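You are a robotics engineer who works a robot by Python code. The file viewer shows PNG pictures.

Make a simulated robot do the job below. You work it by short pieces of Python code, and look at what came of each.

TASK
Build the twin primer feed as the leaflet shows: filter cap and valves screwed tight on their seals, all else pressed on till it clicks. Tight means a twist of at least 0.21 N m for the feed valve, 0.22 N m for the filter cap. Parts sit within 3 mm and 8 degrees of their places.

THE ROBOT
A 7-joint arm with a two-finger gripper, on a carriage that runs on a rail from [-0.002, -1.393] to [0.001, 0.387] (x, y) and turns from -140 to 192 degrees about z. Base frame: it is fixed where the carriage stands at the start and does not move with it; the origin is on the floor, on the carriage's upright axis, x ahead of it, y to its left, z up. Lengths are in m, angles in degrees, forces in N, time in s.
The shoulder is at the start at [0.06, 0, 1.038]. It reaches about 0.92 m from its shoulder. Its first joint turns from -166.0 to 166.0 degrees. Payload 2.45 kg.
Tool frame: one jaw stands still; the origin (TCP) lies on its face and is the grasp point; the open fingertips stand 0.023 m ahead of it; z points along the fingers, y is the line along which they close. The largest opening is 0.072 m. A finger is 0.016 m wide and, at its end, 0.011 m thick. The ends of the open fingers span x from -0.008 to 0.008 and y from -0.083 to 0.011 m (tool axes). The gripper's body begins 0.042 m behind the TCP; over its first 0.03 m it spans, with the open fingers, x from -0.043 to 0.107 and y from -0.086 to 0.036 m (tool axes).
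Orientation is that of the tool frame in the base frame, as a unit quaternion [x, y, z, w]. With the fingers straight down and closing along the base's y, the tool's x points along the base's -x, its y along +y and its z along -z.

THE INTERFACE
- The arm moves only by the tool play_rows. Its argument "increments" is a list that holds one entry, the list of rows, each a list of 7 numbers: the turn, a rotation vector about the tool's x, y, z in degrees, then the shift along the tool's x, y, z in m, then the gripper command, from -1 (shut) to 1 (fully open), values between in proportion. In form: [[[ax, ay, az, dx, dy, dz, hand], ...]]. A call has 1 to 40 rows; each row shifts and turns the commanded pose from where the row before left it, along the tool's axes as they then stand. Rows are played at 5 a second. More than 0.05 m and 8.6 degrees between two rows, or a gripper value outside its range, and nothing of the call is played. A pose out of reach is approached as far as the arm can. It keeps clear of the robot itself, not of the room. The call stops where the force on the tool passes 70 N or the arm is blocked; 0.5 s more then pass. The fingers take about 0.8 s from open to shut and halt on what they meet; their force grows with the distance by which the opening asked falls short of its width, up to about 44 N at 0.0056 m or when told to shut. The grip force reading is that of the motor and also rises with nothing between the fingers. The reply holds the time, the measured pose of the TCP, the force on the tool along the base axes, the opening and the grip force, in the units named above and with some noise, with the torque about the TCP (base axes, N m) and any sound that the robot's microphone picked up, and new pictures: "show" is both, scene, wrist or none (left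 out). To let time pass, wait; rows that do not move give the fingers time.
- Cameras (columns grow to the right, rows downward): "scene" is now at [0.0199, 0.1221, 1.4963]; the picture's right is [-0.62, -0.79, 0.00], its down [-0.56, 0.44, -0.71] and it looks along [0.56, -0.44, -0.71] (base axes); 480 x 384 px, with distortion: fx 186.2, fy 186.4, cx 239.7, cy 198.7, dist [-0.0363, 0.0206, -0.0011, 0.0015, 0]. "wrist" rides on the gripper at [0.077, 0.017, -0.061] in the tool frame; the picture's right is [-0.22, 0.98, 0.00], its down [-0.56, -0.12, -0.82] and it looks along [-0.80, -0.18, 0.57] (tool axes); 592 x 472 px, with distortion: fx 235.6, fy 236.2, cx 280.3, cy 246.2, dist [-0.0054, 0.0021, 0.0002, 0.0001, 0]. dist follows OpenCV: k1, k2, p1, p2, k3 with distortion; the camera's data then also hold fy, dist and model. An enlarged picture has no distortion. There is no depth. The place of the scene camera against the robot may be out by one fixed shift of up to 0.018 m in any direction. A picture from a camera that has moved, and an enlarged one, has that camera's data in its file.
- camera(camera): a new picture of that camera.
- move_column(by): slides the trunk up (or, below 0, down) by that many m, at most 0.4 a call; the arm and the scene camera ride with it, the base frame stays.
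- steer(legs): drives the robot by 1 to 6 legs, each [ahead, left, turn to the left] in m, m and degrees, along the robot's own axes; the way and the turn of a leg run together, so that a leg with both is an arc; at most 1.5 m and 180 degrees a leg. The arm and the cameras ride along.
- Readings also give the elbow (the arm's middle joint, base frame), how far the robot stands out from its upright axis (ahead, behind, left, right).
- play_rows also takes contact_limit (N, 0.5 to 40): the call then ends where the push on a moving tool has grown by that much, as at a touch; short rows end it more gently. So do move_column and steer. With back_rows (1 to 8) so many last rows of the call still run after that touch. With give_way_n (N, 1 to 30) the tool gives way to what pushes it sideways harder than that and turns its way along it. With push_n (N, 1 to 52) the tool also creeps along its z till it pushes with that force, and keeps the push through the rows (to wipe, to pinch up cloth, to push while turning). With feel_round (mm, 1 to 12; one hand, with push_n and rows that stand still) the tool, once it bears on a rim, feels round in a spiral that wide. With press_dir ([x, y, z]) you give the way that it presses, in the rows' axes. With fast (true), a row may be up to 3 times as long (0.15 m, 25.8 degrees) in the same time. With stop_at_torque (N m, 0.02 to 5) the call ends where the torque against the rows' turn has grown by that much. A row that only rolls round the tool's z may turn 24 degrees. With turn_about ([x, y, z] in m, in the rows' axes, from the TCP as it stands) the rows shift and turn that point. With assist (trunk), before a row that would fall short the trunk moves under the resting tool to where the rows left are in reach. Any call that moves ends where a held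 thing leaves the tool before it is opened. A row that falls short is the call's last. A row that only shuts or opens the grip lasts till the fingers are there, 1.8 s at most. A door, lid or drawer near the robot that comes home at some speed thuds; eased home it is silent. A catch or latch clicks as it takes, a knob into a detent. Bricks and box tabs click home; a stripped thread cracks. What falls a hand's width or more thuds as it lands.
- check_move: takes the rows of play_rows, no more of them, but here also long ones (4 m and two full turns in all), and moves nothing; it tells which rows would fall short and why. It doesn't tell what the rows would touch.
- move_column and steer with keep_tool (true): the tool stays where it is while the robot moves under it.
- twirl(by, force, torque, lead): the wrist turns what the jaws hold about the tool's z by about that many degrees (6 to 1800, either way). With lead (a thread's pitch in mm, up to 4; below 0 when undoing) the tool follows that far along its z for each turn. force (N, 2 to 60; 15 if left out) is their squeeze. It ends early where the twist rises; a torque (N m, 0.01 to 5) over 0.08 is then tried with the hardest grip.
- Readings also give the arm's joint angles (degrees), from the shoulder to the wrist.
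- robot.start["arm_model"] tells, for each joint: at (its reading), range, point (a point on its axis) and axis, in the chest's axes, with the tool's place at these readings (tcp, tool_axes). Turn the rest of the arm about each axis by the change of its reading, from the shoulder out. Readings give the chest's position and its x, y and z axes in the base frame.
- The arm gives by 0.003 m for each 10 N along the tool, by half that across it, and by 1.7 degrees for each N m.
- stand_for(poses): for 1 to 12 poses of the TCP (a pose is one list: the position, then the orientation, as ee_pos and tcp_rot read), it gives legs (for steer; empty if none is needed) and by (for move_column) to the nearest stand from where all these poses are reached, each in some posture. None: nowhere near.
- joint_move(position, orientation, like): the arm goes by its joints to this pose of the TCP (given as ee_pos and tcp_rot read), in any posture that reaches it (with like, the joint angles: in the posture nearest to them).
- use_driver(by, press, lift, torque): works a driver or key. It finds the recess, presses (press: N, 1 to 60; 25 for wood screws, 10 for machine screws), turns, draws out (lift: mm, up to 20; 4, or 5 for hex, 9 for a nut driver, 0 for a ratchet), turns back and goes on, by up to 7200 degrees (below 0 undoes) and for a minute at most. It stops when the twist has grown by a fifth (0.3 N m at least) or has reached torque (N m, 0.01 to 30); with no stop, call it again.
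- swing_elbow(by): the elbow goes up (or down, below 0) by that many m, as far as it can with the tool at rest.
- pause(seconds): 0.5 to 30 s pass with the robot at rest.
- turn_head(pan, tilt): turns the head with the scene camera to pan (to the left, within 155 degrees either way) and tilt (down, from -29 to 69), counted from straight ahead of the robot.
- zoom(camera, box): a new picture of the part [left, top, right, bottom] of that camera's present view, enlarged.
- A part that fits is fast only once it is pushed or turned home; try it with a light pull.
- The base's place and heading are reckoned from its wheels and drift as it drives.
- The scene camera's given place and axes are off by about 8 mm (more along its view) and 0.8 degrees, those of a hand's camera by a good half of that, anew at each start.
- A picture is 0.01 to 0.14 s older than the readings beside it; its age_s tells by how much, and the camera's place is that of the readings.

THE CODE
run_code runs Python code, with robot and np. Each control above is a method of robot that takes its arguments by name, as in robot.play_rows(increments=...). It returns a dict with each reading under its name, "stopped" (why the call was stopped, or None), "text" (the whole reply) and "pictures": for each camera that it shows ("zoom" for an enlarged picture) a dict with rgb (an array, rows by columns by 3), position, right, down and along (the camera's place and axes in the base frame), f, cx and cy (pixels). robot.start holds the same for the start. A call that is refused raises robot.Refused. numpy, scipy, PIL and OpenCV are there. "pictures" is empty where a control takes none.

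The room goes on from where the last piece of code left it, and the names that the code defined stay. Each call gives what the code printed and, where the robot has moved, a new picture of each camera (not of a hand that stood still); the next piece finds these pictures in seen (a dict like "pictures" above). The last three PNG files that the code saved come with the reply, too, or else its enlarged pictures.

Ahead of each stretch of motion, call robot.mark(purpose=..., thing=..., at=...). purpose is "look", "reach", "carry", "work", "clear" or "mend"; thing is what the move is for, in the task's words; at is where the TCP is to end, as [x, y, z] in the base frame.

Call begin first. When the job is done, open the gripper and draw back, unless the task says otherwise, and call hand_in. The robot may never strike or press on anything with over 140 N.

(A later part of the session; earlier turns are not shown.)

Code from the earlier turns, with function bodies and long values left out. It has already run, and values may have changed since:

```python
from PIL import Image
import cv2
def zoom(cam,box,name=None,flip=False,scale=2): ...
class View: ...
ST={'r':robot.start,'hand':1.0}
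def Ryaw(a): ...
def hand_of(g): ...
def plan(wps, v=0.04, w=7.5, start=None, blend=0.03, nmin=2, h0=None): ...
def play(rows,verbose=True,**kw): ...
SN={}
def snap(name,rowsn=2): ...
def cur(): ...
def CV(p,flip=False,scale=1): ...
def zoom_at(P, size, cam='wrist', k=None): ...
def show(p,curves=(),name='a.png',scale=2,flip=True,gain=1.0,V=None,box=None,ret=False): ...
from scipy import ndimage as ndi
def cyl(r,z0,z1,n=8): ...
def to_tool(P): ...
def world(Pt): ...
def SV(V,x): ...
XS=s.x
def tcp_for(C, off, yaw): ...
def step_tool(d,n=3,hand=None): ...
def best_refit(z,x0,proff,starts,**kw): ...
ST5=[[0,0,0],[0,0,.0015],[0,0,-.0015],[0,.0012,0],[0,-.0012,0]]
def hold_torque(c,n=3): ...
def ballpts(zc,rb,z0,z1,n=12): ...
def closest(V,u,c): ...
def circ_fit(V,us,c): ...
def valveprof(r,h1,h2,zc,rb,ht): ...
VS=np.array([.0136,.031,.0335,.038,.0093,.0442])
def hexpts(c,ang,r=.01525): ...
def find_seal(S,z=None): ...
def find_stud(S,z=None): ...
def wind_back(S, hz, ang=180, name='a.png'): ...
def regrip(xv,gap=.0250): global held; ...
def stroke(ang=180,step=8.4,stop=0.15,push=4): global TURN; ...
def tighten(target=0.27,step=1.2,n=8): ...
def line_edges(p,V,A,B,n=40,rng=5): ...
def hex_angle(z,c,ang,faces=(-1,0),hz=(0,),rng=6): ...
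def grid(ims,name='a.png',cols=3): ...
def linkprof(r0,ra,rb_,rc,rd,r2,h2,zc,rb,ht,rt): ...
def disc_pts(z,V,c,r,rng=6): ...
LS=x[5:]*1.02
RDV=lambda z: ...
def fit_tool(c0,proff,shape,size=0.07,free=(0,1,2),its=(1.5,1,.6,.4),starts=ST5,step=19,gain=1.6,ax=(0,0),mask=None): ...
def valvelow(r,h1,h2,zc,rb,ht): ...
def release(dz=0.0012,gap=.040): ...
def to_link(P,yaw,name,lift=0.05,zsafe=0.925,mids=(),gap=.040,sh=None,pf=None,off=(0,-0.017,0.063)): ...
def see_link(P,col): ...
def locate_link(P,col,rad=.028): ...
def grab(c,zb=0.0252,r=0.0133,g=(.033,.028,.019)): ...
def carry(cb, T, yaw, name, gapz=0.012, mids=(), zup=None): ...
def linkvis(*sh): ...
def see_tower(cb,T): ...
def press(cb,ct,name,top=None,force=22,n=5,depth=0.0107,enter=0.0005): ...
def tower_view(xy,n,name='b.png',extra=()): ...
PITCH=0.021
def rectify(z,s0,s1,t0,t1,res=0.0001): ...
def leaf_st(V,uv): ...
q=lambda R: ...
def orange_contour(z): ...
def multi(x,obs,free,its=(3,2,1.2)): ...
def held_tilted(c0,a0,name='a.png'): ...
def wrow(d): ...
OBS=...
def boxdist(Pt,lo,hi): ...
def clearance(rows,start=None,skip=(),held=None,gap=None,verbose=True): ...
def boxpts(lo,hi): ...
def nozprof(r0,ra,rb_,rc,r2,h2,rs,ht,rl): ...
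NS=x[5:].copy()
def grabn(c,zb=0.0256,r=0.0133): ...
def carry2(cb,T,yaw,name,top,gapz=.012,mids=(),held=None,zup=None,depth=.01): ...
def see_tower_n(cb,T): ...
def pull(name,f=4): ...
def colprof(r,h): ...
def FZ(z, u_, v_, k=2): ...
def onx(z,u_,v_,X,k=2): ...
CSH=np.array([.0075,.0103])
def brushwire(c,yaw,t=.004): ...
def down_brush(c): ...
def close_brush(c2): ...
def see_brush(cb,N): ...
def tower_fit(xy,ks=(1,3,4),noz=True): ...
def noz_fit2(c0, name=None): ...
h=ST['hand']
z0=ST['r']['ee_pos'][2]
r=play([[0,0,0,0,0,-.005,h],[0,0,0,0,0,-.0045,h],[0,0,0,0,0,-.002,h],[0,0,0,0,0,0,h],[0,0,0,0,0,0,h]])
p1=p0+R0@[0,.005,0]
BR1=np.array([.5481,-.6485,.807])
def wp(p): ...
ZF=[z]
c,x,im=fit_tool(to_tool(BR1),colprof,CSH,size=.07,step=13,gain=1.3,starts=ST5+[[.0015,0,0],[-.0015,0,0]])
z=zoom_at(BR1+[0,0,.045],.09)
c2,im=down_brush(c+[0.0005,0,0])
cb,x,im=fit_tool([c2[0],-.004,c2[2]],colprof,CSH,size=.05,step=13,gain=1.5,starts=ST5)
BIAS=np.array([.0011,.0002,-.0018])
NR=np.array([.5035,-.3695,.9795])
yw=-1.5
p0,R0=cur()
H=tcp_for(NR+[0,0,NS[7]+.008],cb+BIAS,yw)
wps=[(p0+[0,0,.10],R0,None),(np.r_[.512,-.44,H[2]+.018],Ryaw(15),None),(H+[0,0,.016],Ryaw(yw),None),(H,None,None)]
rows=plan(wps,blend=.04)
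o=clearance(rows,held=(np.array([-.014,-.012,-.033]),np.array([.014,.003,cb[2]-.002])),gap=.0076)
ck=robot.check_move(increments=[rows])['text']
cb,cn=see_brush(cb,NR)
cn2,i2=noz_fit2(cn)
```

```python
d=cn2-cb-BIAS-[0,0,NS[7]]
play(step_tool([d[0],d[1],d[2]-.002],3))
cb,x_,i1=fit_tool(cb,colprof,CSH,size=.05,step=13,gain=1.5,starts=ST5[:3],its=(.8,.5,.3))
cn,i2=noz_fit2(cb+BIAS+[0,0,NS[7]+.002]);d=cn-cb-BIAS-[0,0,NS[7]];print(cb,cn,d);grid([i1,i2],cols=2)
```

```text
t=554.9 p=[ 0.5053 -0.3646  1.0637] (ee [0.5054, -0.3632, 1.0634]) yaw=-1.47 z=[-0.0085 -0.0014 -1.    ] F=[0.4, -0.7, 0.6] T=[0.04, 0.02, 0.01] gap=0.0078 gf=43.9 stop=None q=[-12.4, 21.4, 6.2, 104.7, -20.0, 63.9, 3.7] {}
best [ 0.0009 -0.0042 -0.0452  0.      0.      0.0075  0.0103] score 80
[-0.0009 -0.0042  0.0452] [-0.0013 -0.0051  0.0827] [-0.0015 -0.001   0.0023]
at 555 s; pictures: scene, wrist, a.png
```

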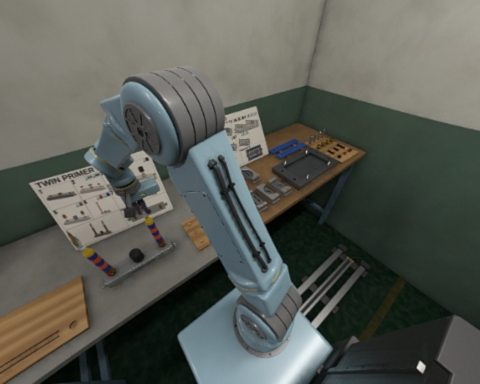

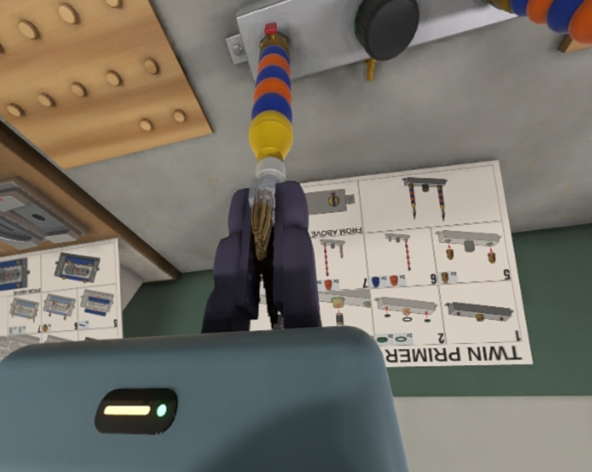

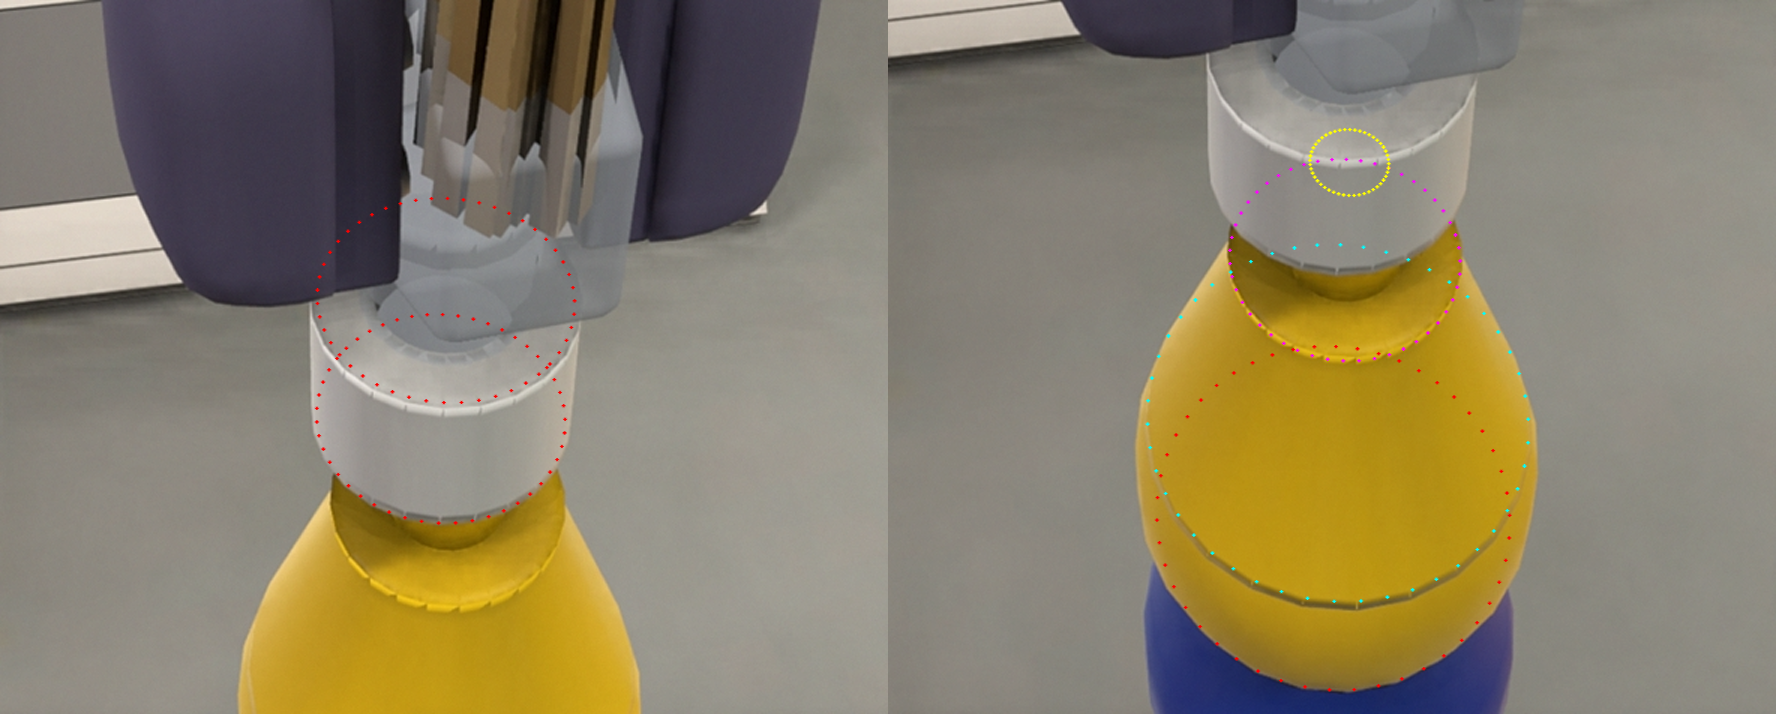

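```python
h=ST['hand'];e1=np.array(ST['r']['ee_pos'])
robot.mark(purpose='work',thing='press the right brush tip home',at=list(map(float,world([-.001,-.001,.0103]))))
r=play([[0,0,0,-.0011,-.0009,.0008,h]]+[[0,0,0,0,0,.0025,h]]*4,contact_limit=5)
print('sunk',e1[2]-r['ee_pos'][2],r.get('heard'));sk=e1[2]-r['ee_pos'][2]
cn,i2=noz_fit2(cb+BIAS+[0,0,NS[7]+.0023-sk]);d=cn-cb-BIAS-[0,0,NS[7]];print(d);grid([i2])
```

```text
t=556.4 p=[ 0.5062 -0.3656  1.0589] (ee [0.5058, -0.3658, 1.0585]) yaw=-1.38 z=[-0.0087  0.     -1.    ] F=[-0.6, 0.2, -3.2] T=[0.04, 0.0, 0.0] gap=0.0078 gf=43.8 stop=stopped in row 5: the force on the tool changed by as much as was asked; the commanded pose now lies on the row's line, as far along as the tool got q=[-12.2, 21.9, 6.1, 105.0, -19.7, 62.9, 3.8] {'stopped in row 5': "the force on the tool changed by as much as was asked; the commanded pose now lies on the row's line, as far along as the tool got"}
sunk 0.004899999999999904 None
[-0.0002 -0.     -0.0036]
at 556 s; pictures: scene, wrist, a.png
```

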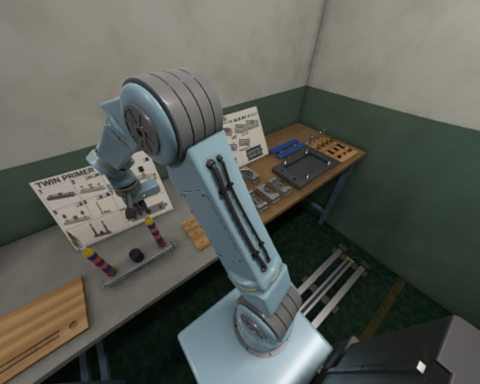

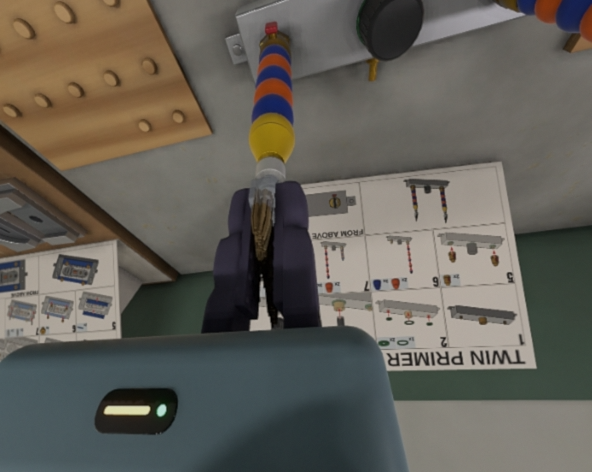

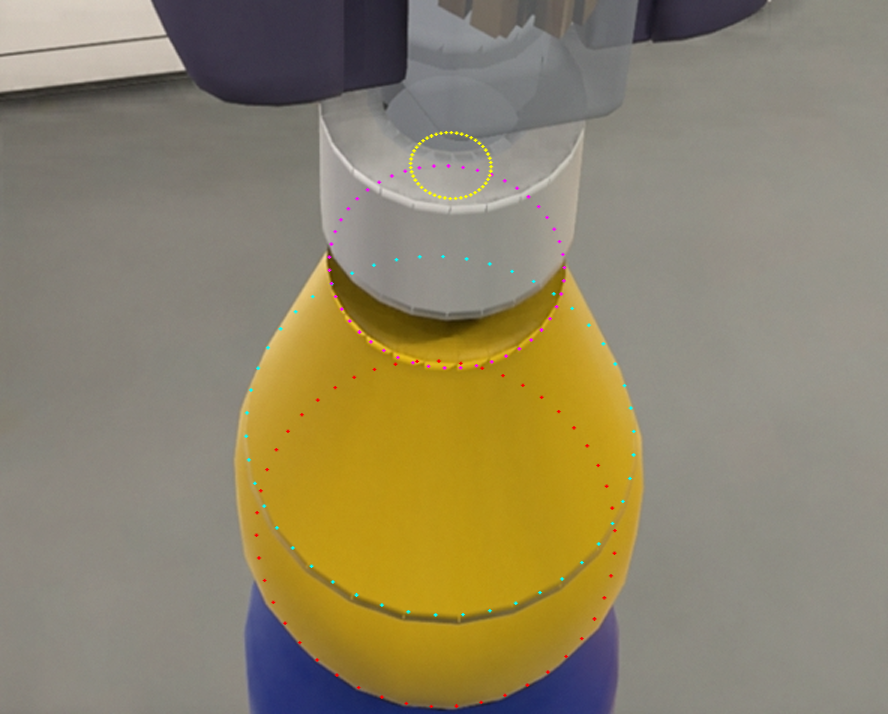

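```python
h=ST['hand'];e1=np.array(ST['r']['ee_pos'])
r=play([[0,0,0,0,0,0,h]]*6,push_n=22)
print('sunk',e1[2]-r['ee_pos'][2],r.get('heard'))
if r.get('heard'):
    robot.mark(purpose='work',thing='light pull on the right brush tip',at=list(map(float,cur()[0])))
    z0=r['ee_pos'][2];dd=(r['wrist_force'][2]+4.5)*.00043
    r=play([[0,0,0,0,0,-dd*.43,h],[0,0,0,0,0,-dd*.4,h],[0,0,0,0,0,-dd*.17,h],[0,0,0,0,0,0,h],[0,0,0,0,0,0,h]]);print('rise',r['ee_pos'][2]-z0)
cn,i2=noz_fit2(cb+BIAS+[0,0,NS[7]-.008]);d=cn-cb-BIAS-[0,0,NS[7]];print(d);grid([i2])
```

```text
t=557.8 p=[ 0.5057 -0.3655  1.0511] (ee [0.505, -0.3664, 1.0524]) yaw=-1.30 z=[ 0.0055 -0.     -1.    ] F=[-0.1, -0.7, 20.5] T=[-0.06, 0.08, 0.0] gap=0.0078 gf=43.5 stop=None q=[-12.4, 22.2, 6.0, 106.0, -19.2, 60.6, 4.7] {'mean force': [-0.16, 0.21, 12.95], 'heard': 'snap'}
sunk 0.006099999999999994 snap
t=558.9 p=[ 0.5069 -0.3667  1.0525] (ee [0.5054, -0.3658, 1.0522]) yaw=-1.45 z=[-0.0034  0.0016 -1.    ] F=[-1.3, 0.0, -4.7] T=[0.03, 0.05, -0.01] gap=0.0078 gf=43.9 stop=None q=[-12.2, 22.2, 6.0, 105.7, -19.3, 61.4, 4.2] {'mean force': [-0.86, 0.6, -3.85]}
rise -0.00019999999999997797
[ 0.0008  0.0004 -0.0083]
at 559 s; pictures: scene, wrist, a.png
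```

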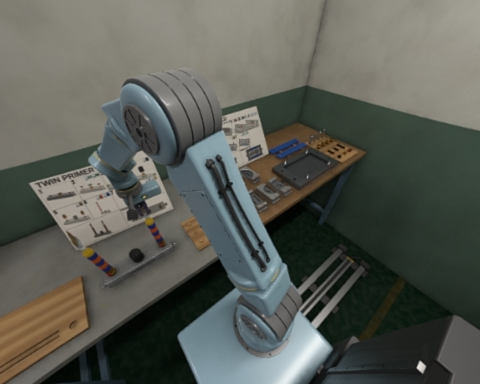

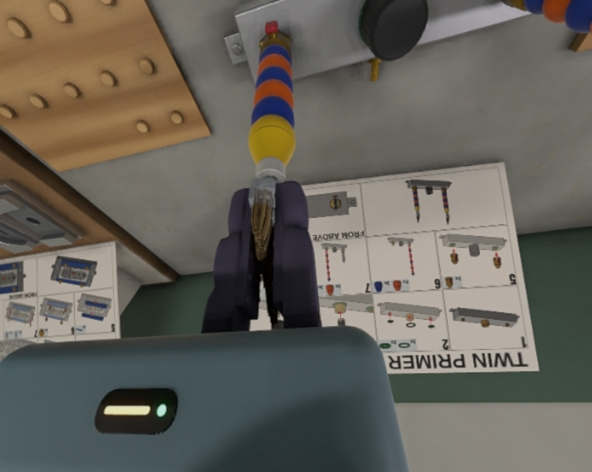

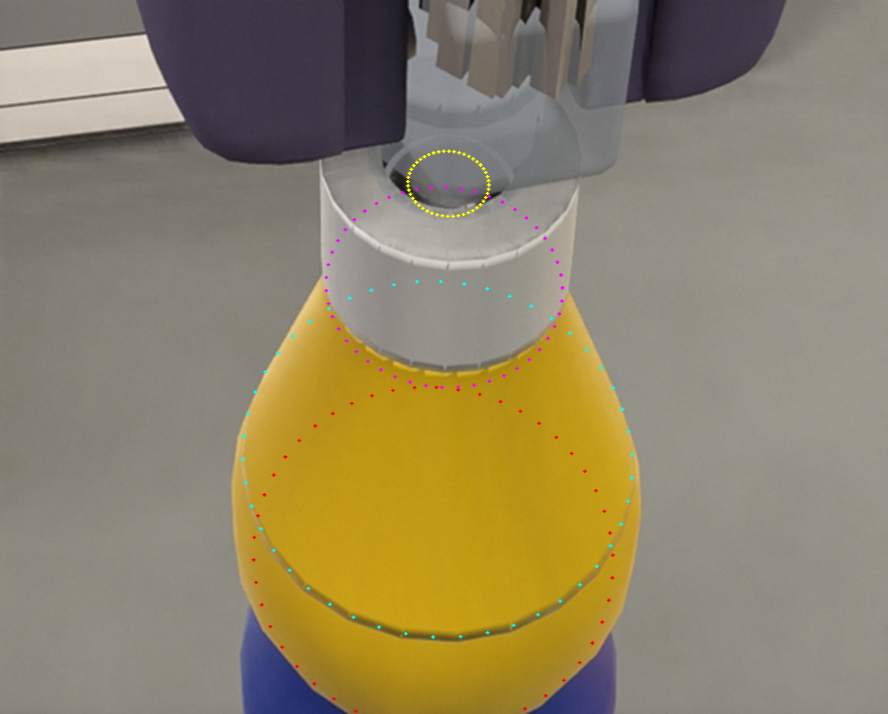

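```python
OBS['towerR'][3]=1.009;OBS['brushR']=[.505,-.3695,.0045,1.087]
p0,R0=cur();p1=p0+R0@[0,.005,0];E=np.array([.37,-.48,1.11])
def wp(p): return [(p+[-.004,0,.08],R0,hand_of(.024)),(E,Ryaw(26),1.0)]
rows=plan(wp(p1),blend=.02,start=(p1,R0),h0=hand_of(.022));print(len(rows));o=clearance(rows,start=(p1,R0))
ck=robot.check_move(increments=[rows])['text'];print(ck);assert ck.startswith('every row')
robot.mark(purpose='clear',thing='the finished twin primer feed',at=list(map(float,E)))
play([[0,0,0,0,0.001,.0014,hand_of(.014)],[0,0,0,0,0.004,0,hand_of(.022)]])
ZF.append(zoom_at(world([0,-.009,.01]),.12))
play(plan(wp(cur()[0]),blend=.02))
snap('s22',3);Image.fromarray((SN['s22']['p']['rgb'][::-1,::-1]*1.2).clip(0,255).astype(np.uint8)).save('a.png')
zs=zoom('scene',[55,195,185,299],name='b.png')
```

```text
9
clear: [('brushR', 'fixed', 0.0033, 1), ('brushR', 'moving', 0.0101, 0), ('brushR', 'body', 0.015, 0), ('towerR', 'fixed', 0.0242, 0), ('towerR', 'moving', 0.0263, 0), ('brushR', 'wrist', 0.0284, 0), ('towerR', 'body', 0.0884, 0)]
every row is in reach
t=559.9 p=[ 0.5059 -0.3606  1.0519] (ee [0.5071, -0.3606, 1.0519]) yaw=-1.39 z=[-0.0035  0.0001 -1.    ] F=[0.0, 0.4, 0.8] T=[0.0, 0.03, 0.01] gap=0.0218 gf=0.1 stop=None q=[-12.9, 22.4, 6.1, 105.4, -19.4, 61.4, 5.0] {}
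t=562.3 p=[ 0.3691 -0.4779  1.1094] (ee [0.3704, -0.4792, 1.1108]) yaw=25.98 z=[-0.0003 -0.002  -1.    ] F=[0.3, 0.0, -0.1] T=[0.0, 0.01, -0.02] gap=0.0696 gf=0.0 stop=None q=[-1.0, -2.0, 3.2, 127.2, -17.4, 64.2, -39.3] {}
at 562 s; pictures: scene, wrist, a.png, b.png
```

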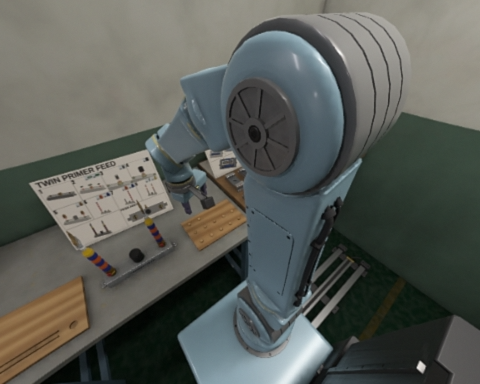

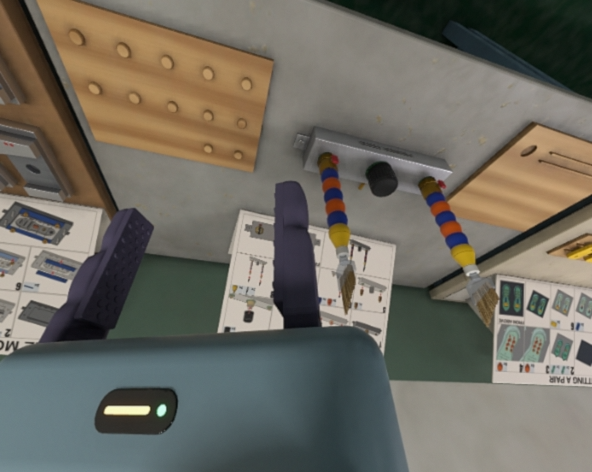

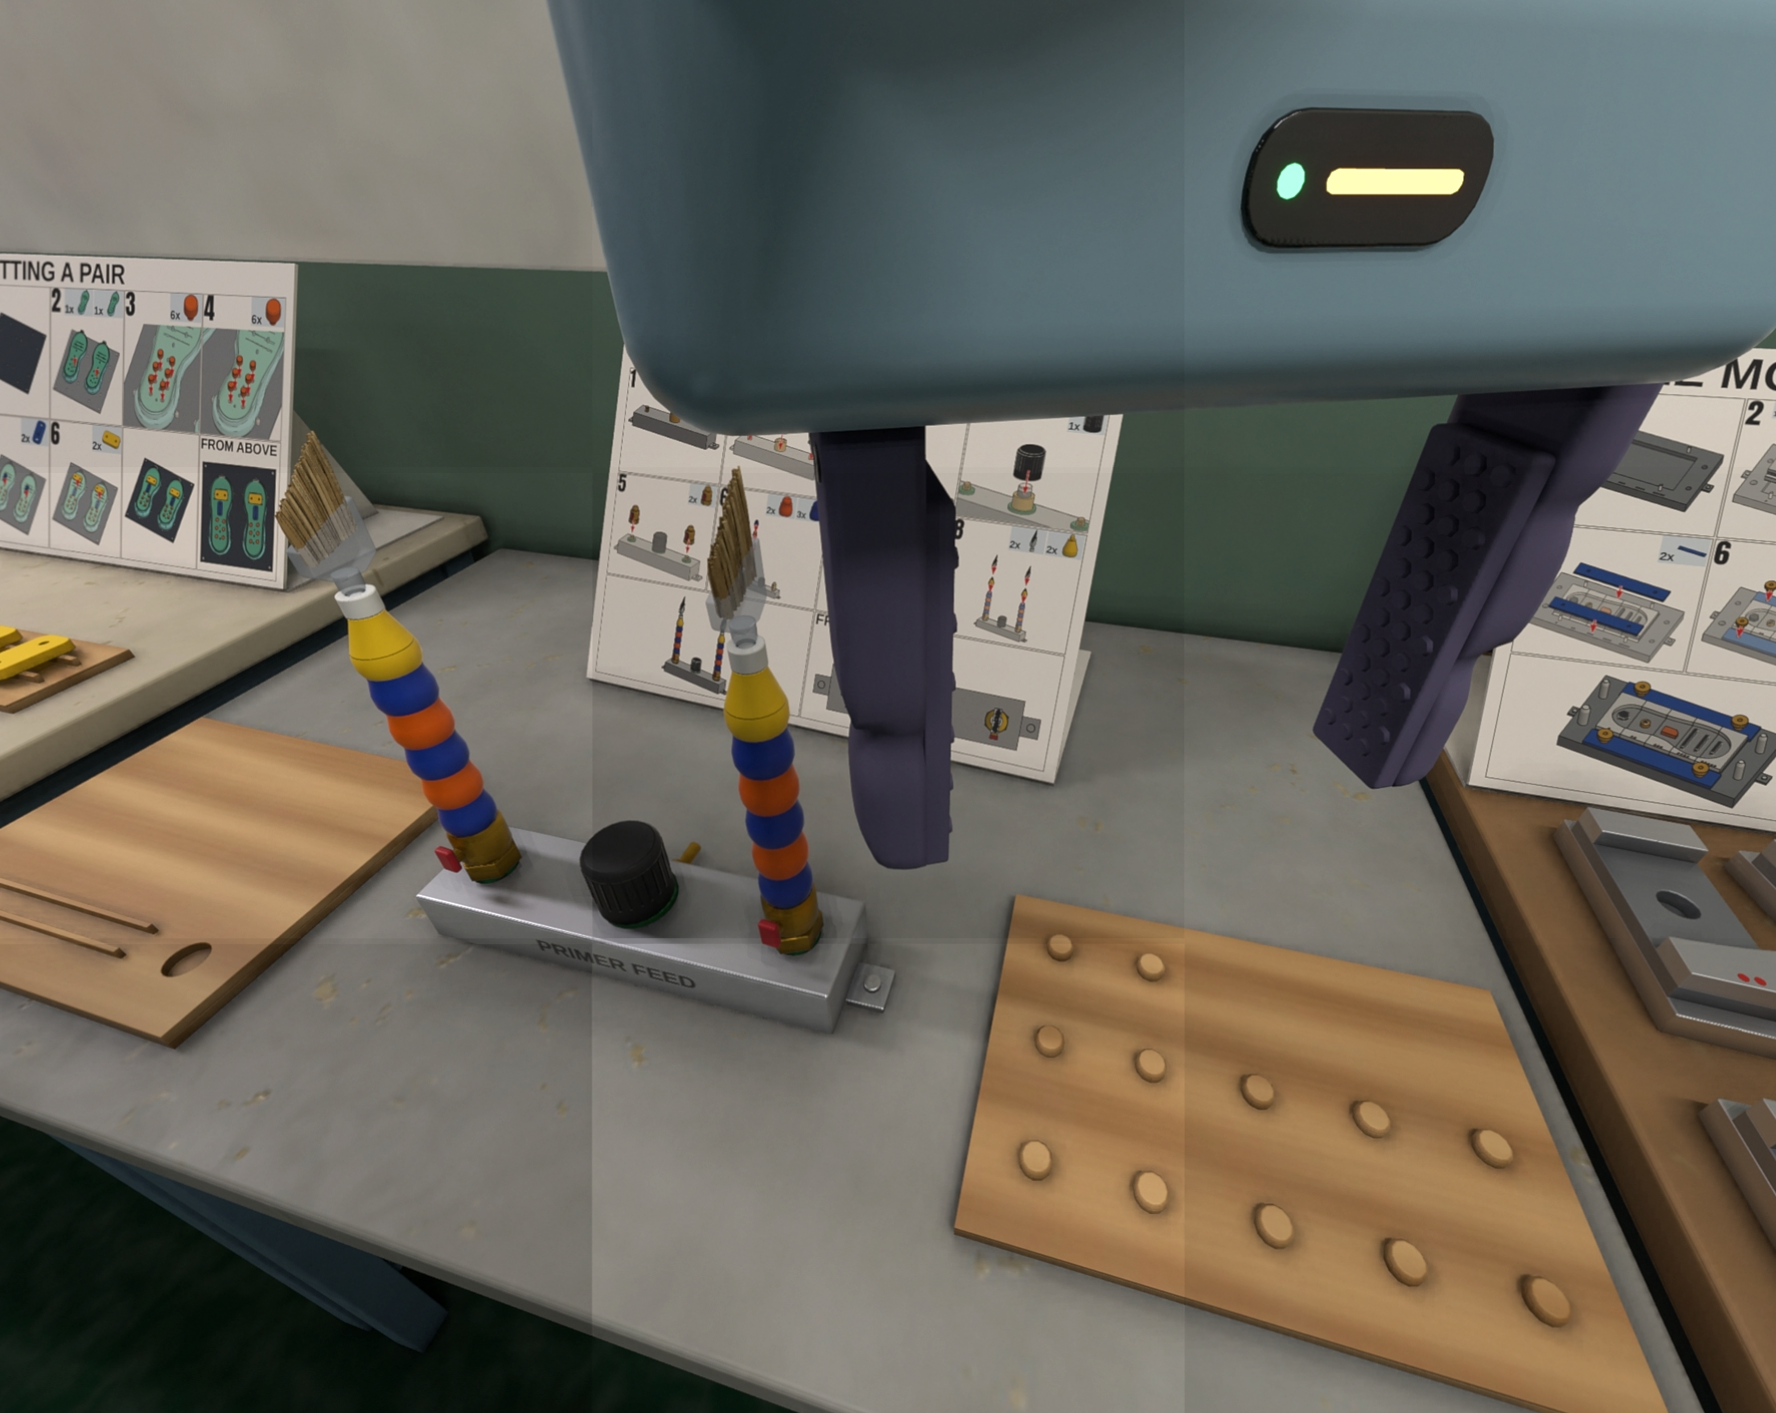

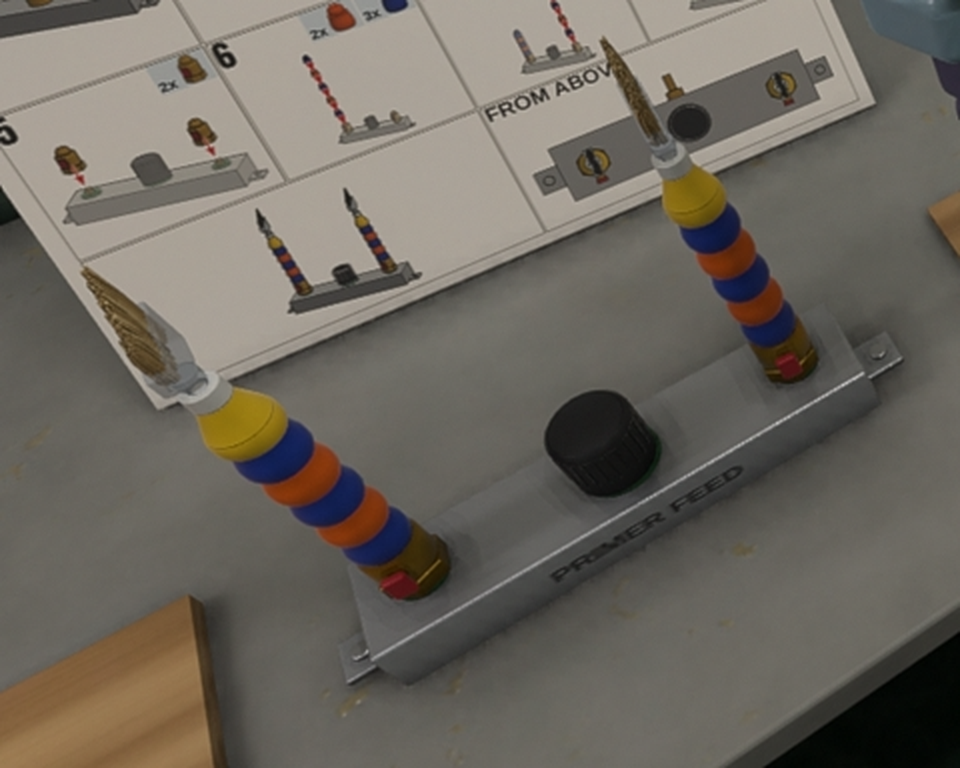

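```python
ims=[];ims2=[]
for nm,xy in (('left',[.5038,-.1792]),('right',[.5035,-.3695])):
    z=zoom_at(np.r_[xy,.865],.07);xv=best_refit(z,np.r_[xy,.8402,0,0,VS],valvelow,[[0,0,0],[.0015,0,0],[-.0015,0,0],[0,.0015,0],[0,-.0015,0]],free=(0,1),its=(1.5,.8,.4))
    L=tower_fit(xy,ks=(0,2,4))
    z=zoom_at(np.r_[xy,1.0],.07);xn=best_refit(z,np.r_[xy,.9795,0,0,NS],lambda *s_:nozprof(*s_)[:35],[[0,0,0],[.0015,0,0],[-.0015,0,0],[0,.0015,0],[0,-.0015,0]],free=(0,1),its=(1.5,.8,.4))
    print(nm,'offsets from the valve axis, mm',((np.vstack([L[:,:2],xn[:2]])-xv[:2])*1000).round(1).tolist())
    z=zoom_at(np.r_[xy,1.045],.13);ims.append(show(z,brushwire(np.r_[xn[:2],1.0088],-.3,.0044),ret=True,scale=1.5,gain=1.3))
    z=zoom_at(np.r_[xy,.86],.09);ims2.append(cv2.resize((z['rgb'][::-1,::-1]*1.5).clip(0,255).astype(np.uint8),None,fx=1.5,fy=1.5,interpolation=cv2.INTER_CUBIC))
grid(ims,'a.png',2);grid(ims2,'b.png',2)
```

```text
best [ 0.5019 -0.1816  0.8402  0.      0.      0.0136  0.031   0.0335  0.038   0.0093  0.0442] score 34
best [ 0.5021 -0.1813  0.8745  0.      0.      0.0122  0.0131  0.0133  0.0128  0.0113  0.0115  0.0203  0.0243  0.0094  0.031   0.0061] score 47
best [ 0.5018 -0.1816  0.9165  0.      0.      0.0122  0.0131  0.0133  0.0128  0.0113  0.0115  0.0203  0.0243  0.0094  0.031   0.0061] score 44
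best [ 0.5026 -0.1807  0.9585  0.      0.      0.0122  0.0131  0.0133  0.0128  0.0113  0.0115  0.0203  0.0243  0.0094  0.031   0.0061] score 38
best [ 0.5011 -0.1835  0.9795  0.      0.      0.012   0.0131  0.0133  0.0124  0.0068  0.0291  0.0035  0.0371  0.0071] score 59
left offsets from the valve axis, mm [[0.2, 0.3], [-0.1, 0.0], [0.7, 0.9], [-0.8, -1.9]]
best [ 0.5015 -0.3696  0.8402  0.      0.      0.0136  0.031   0.0335  0.038   0.0093  0.0442] score 39
best [ 0.502  -0.3692  0.8745  0.      0.      0.0122  0.0131  0.0133  0.0128  0.0113  0.0115  0.0203  0.0243  0.0094  0.031   0.0061] score 52
best [ 0.5025 -0.3688  0.9165  0.      0.      0.0122  0.0131  0.0133  0.0128  0.0113  0.0115  0.0203  0.0243  0.0094  0.031   0.0061] score 56
best [ 0.5034 -0.3684  0.9585  0.      0.      0.0122  0.0131  0.0133  0.0128  0.0113  0.0115  0.0203  0.0243  0.0094  0.031   0.0061] score 59
best [ 0.5035 -0.3686  0.9795  0.      0.      0.012   0.0131  0.0133  0.0124  0.0068  0.0291  0.0035  0.0371  0.0071] score 71
right offsets from the valve axis, mm [[0.5, 0.4], [1.0, 0.9], [1.9, 1.2], [1.9, 1.1]]
at 562 s; pictures: a.png, b.png
```

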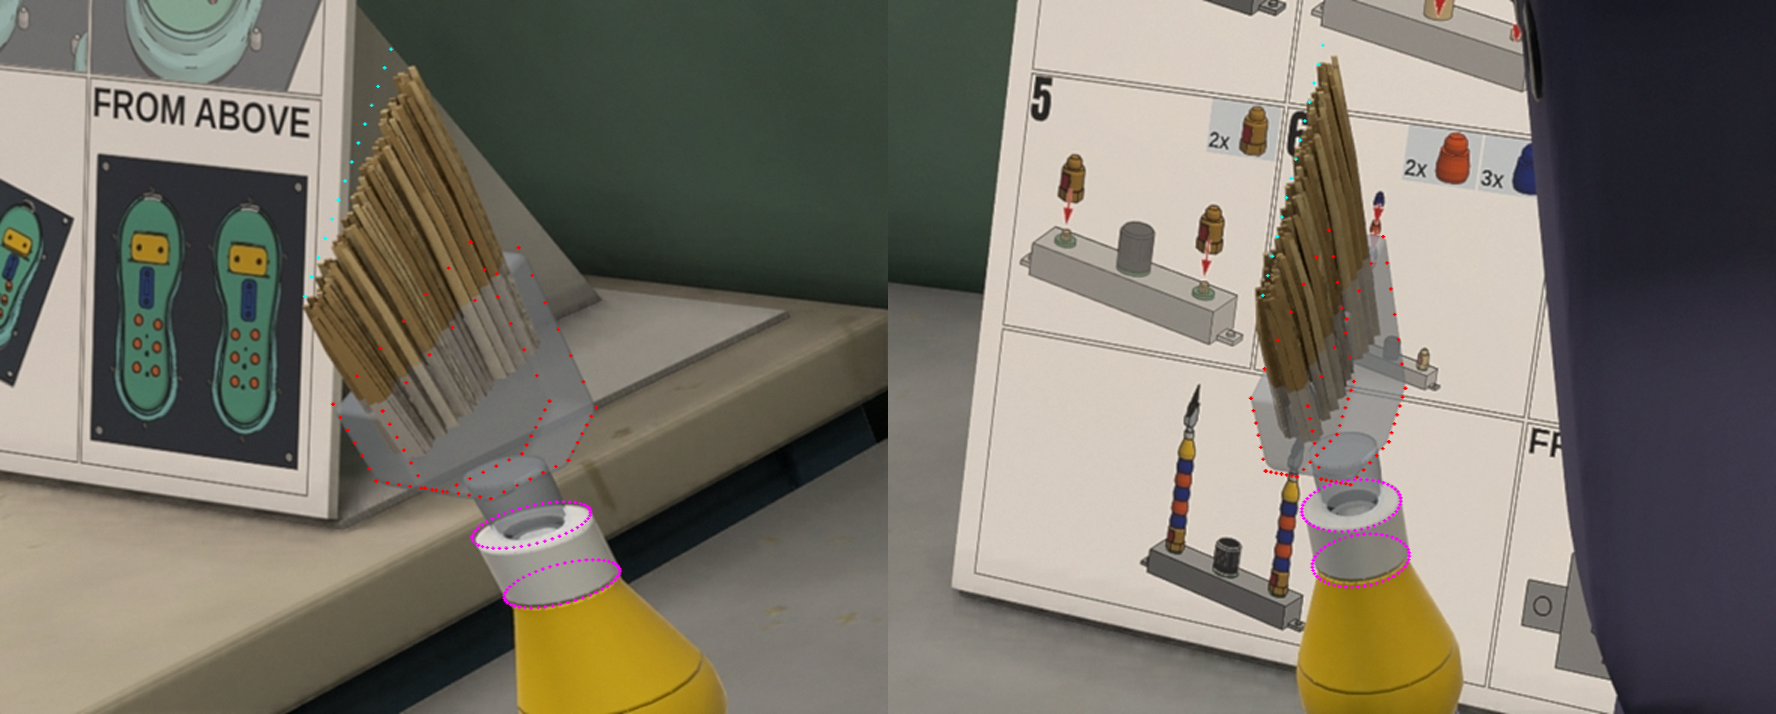

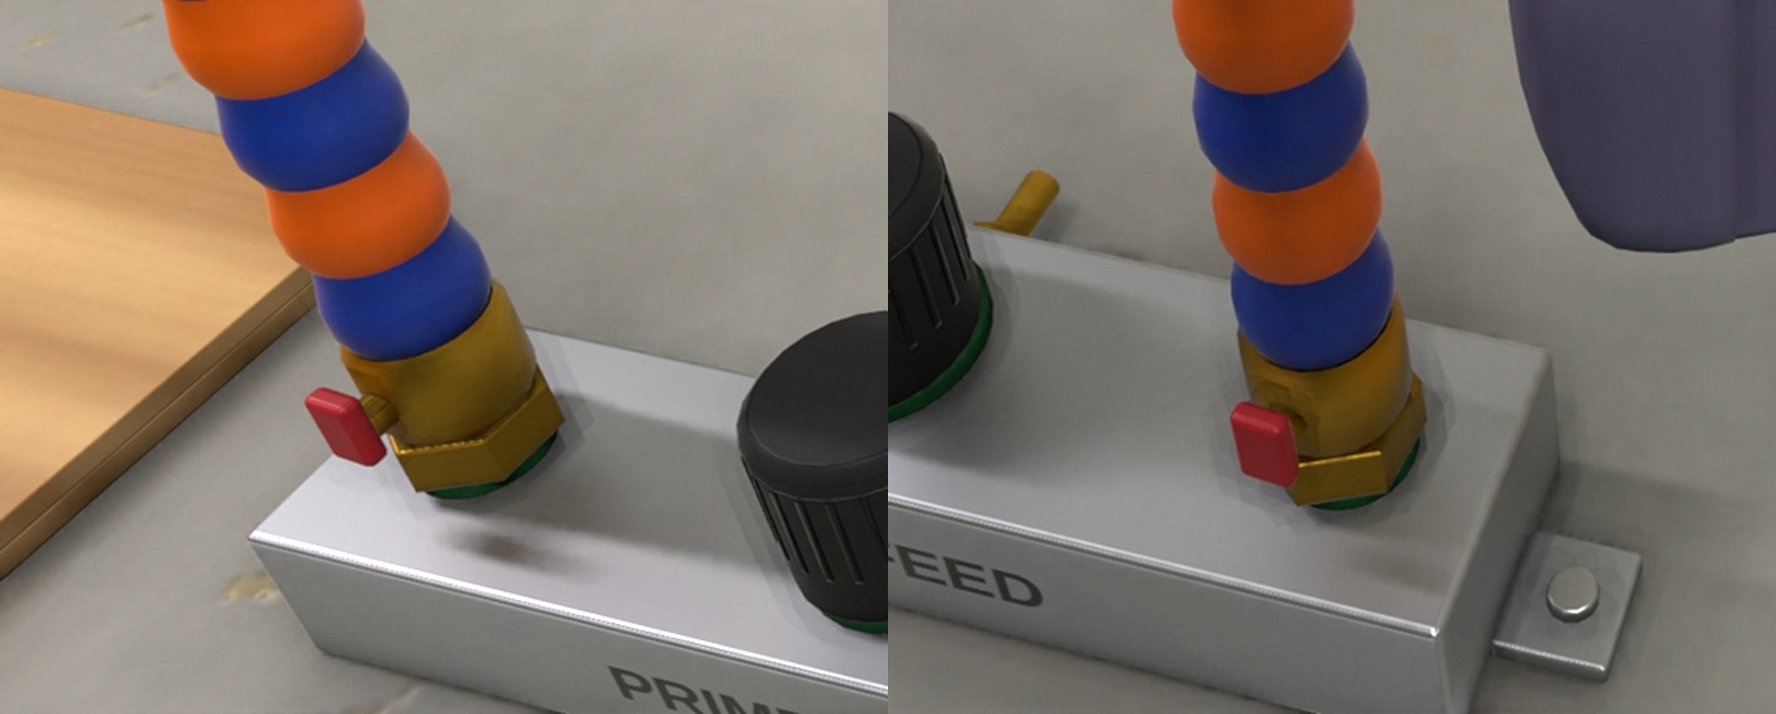

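```python
def towerprof(n,pitch,noz):
    P=[np.r_[cyl(.0136,.014,.031,8),[[.0123,.0335]]]]
    lp=linkprof(*LS)[:20]
    for k in range(n): P.append(lp+[0,.0343+k*pitch])
    if noz: P.append(nozprof(*NS)[:36]+[0,.0343+n*pitch])
    return np.vstack(P)
def side_lean(zs_,mk,xy,n,noz,label):
    # sideways offset of the outline's middle against height
    out=[]
    hs=[.022]+[.0343+k*PITCH+.006 for k in range(n+noz)]+([.0343+n*PITCH+.0293+.005] if noz else [])
    for i,hh in enumerate(hs):
        rr=.0136 if i==0 else (.0075 if noz and i==len(hs)-1 else .0133)
        C=np.r_[xy,.8402+hh];z=zs_(C);V=mk(z);v=C-V.o;sd=np.cross([0,0,1.],v);sd/=np.linalg.norm(sd);t=np.cross(v/np.linalg.norm(v),sd)
        s_=np.arange(-.020,.020,.00005);acc=0
        for o_ in (-.0007,0,.0007):
            q_=V.proj(C+s_[:,None]*sd+t*o_).astype(np.float32);acc=acc+cv2.remap(np.sqrt(z['rgb'].astype(np.float32)+4),q_[None,:,0],q_[None,:,1],cv2.INTER_LINEAR)[0]
        g=np.linalg.norm(ndi.gaussian_filter1d(acc,5,axis=0,order=1),axis=1);k=int(round(2*rr/.00005))
        best=max(((np.sqrt(g[:-kk]*g[kk:]).max(),kk) for kk in range(k-10,k+11)));kk=best[1];j=np.sqrt(g[:-kk]*g[kk:]).argmax()
        out.append((hh,(s_[j]+s_[j+kk])/2))
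    out=np.array(out);print(label,'side axis',sd.round(2),'offsets mm',((out[:,1]-out[1,1])*1000).round(1))
side_lean(lambda C:zoom_at(C,.06),CV,[.5025,-.3692],5,1,'right, wrist now')
side_lean(lambda C:zoom_at(C,.06),CV,[.502,-.1812],5,1,'left, wrist now')
side_lean(lambda C:SN['s21']['p'],CV,[.5025,-.3688],4,0,'right, from the side (4 links)')
side_lean(lambda C:SN['s21']['p'],CV,[.5035,-.179],5,0,'left, from the side')
sc=robot.camera(camera='scene')['pictures']['scene'];Vs=SV(View(sc,False,1),XS)
def zsc(C):
    q_=Vs.proj(C)[0];return zoom('scene',[q_[0]-30,q_[1]-24,q_[0]+30,q_[1]+24])
mk=lambda z:SV(View(z,False,1),XS)
side_lean(zsc,mk,[.5025,-.3692],5,1,'right, scene');side_lean(zsc,mk,[.5035,-.179],5,1,'left, scene')
Image.fromarray(sc['rgb']).resize((960,768),Image.LANCZOS).save('a.png')
```

```text
right, wrist now side axis [-0.52  0.86  0.  ] offsets mm [-0.1  0.   0.   0.1  0.1 -0.1 -0.3 -0.5]
left, wrist now side axis [-0.83  0.55  0.  ] offsets mm [ 0.1  0.   0.1  0.  -0.1 -0.2 -0.3 -0.5]
right, from the side (4 links) side axis [-0.95 -0.3   0.  ] offsets mm [ 0.2  0.   0.1 -0.3 -0.9]
left, from the side side axis [-0.98 -0.2   0.  ] offsets mm [ 0.5  0.   0.5 -0.2 -0.3 -0.5]
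right, scene side axis [-0.03  1.    0.  ] offsets mm [-0.   0.   0.2  0.5  0.8  1.   1.   1.1]
left, scene side axis [-0.37  0.93  0.  ] offsets mm [-0.1  0.   0.1  0.  -0.1 -0.3 -0.4  2.3]
at 562 s; pictures: a.png
```

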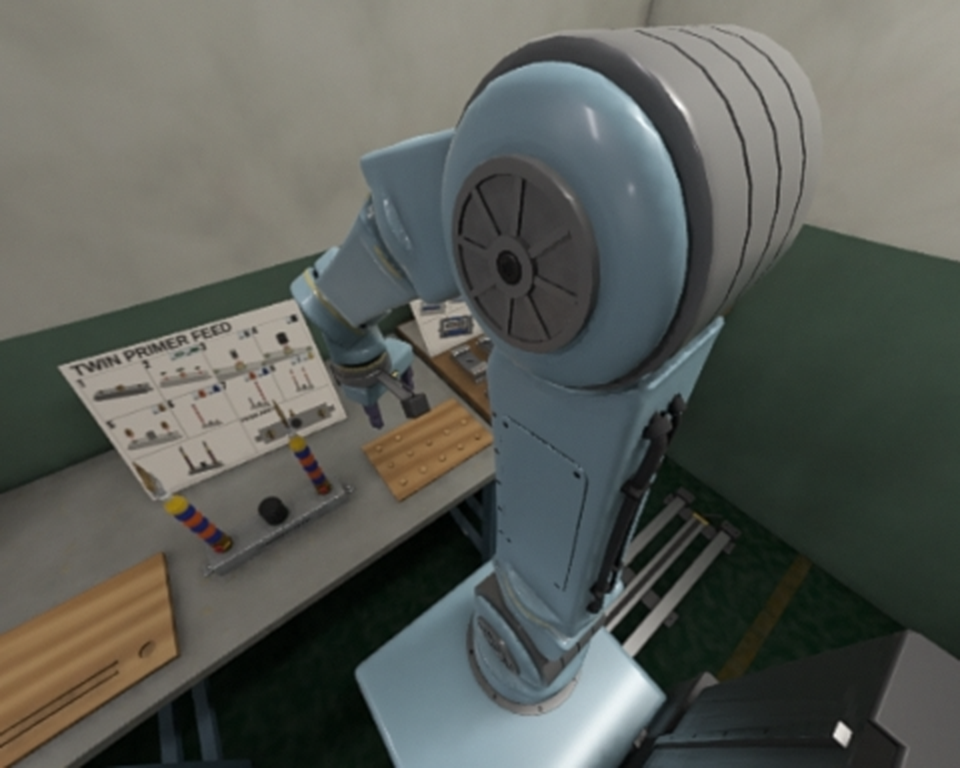

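```python
E=np.array([.59,-.505,1.02])
rows=plan([(np.array([.48,-.515,1.08]),Ryaw(53),None),(E,Ryaw(78),None)],blend=.06);print(len(rows));o=clearance(rows);assert o[0][1][0]>.03
ck=robot.check_move(increments=[rows])['text'];assert ck.startswith('every row'),ck
robot.mark(purpose='look',thing='lean of the right tower against the 3 mm limit',at=list(map(float,E)))
play(rows)
snap('s23',3);Image.fromarray((SN['s23']['p']['rgb'][::-1,::-1]*1.2).clip(0,255).astype(np.uint8)).save('a.png')
side_lean(lambda C:zoom_at(C,.06),CV,[.503,-.369],5,1,'right')
side_lean(lambda C:zoom_at(C,.06),CV,[.5035,-.179],5,1,'left')
```

```text
10
clear: [('brushR', 'body', 0.0835, 6), ('leaflet', 'moving', 0.1008, 9), ('brushR', 'wrist', 0.1023, 7), ('towerR', 'body', 0.1083, 8), ('towerR', 'fixed', 0.1192, 6), ('brushR', 'fixed', 0.1234, 5), ('leaflet', 'body', 0.1262, 9)]
t=564.8 p=[ 0.5913 -0.5066  1.0199] (ee [0.5906, -0.508, 1.0211]) yaw=77.77 z=[-0.0023 -0.0009 -1.    ] F=[0.4, -0.6, -1.2] T=[0.0, -0.01, -0.03] gap=0.0696 gf=0.1 stop=None q=[5.8, 32.4, 7.6, 94.2, -22.2, 63.2, -91.3] {}
right side axis [-0.97 -0.26  0.  ] offsets mm [-0.1  0.  -0.5 -0.9 -1.5 -2.1 -2.7 -3.4]
left side axis [-0.99 -0.14  0.  ] offsets mm [ 0.1  0.   0.   0.  -0.  -0.1 -0.  -0.1]
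at 565 s; pictures: scene, wrist, a.png
```

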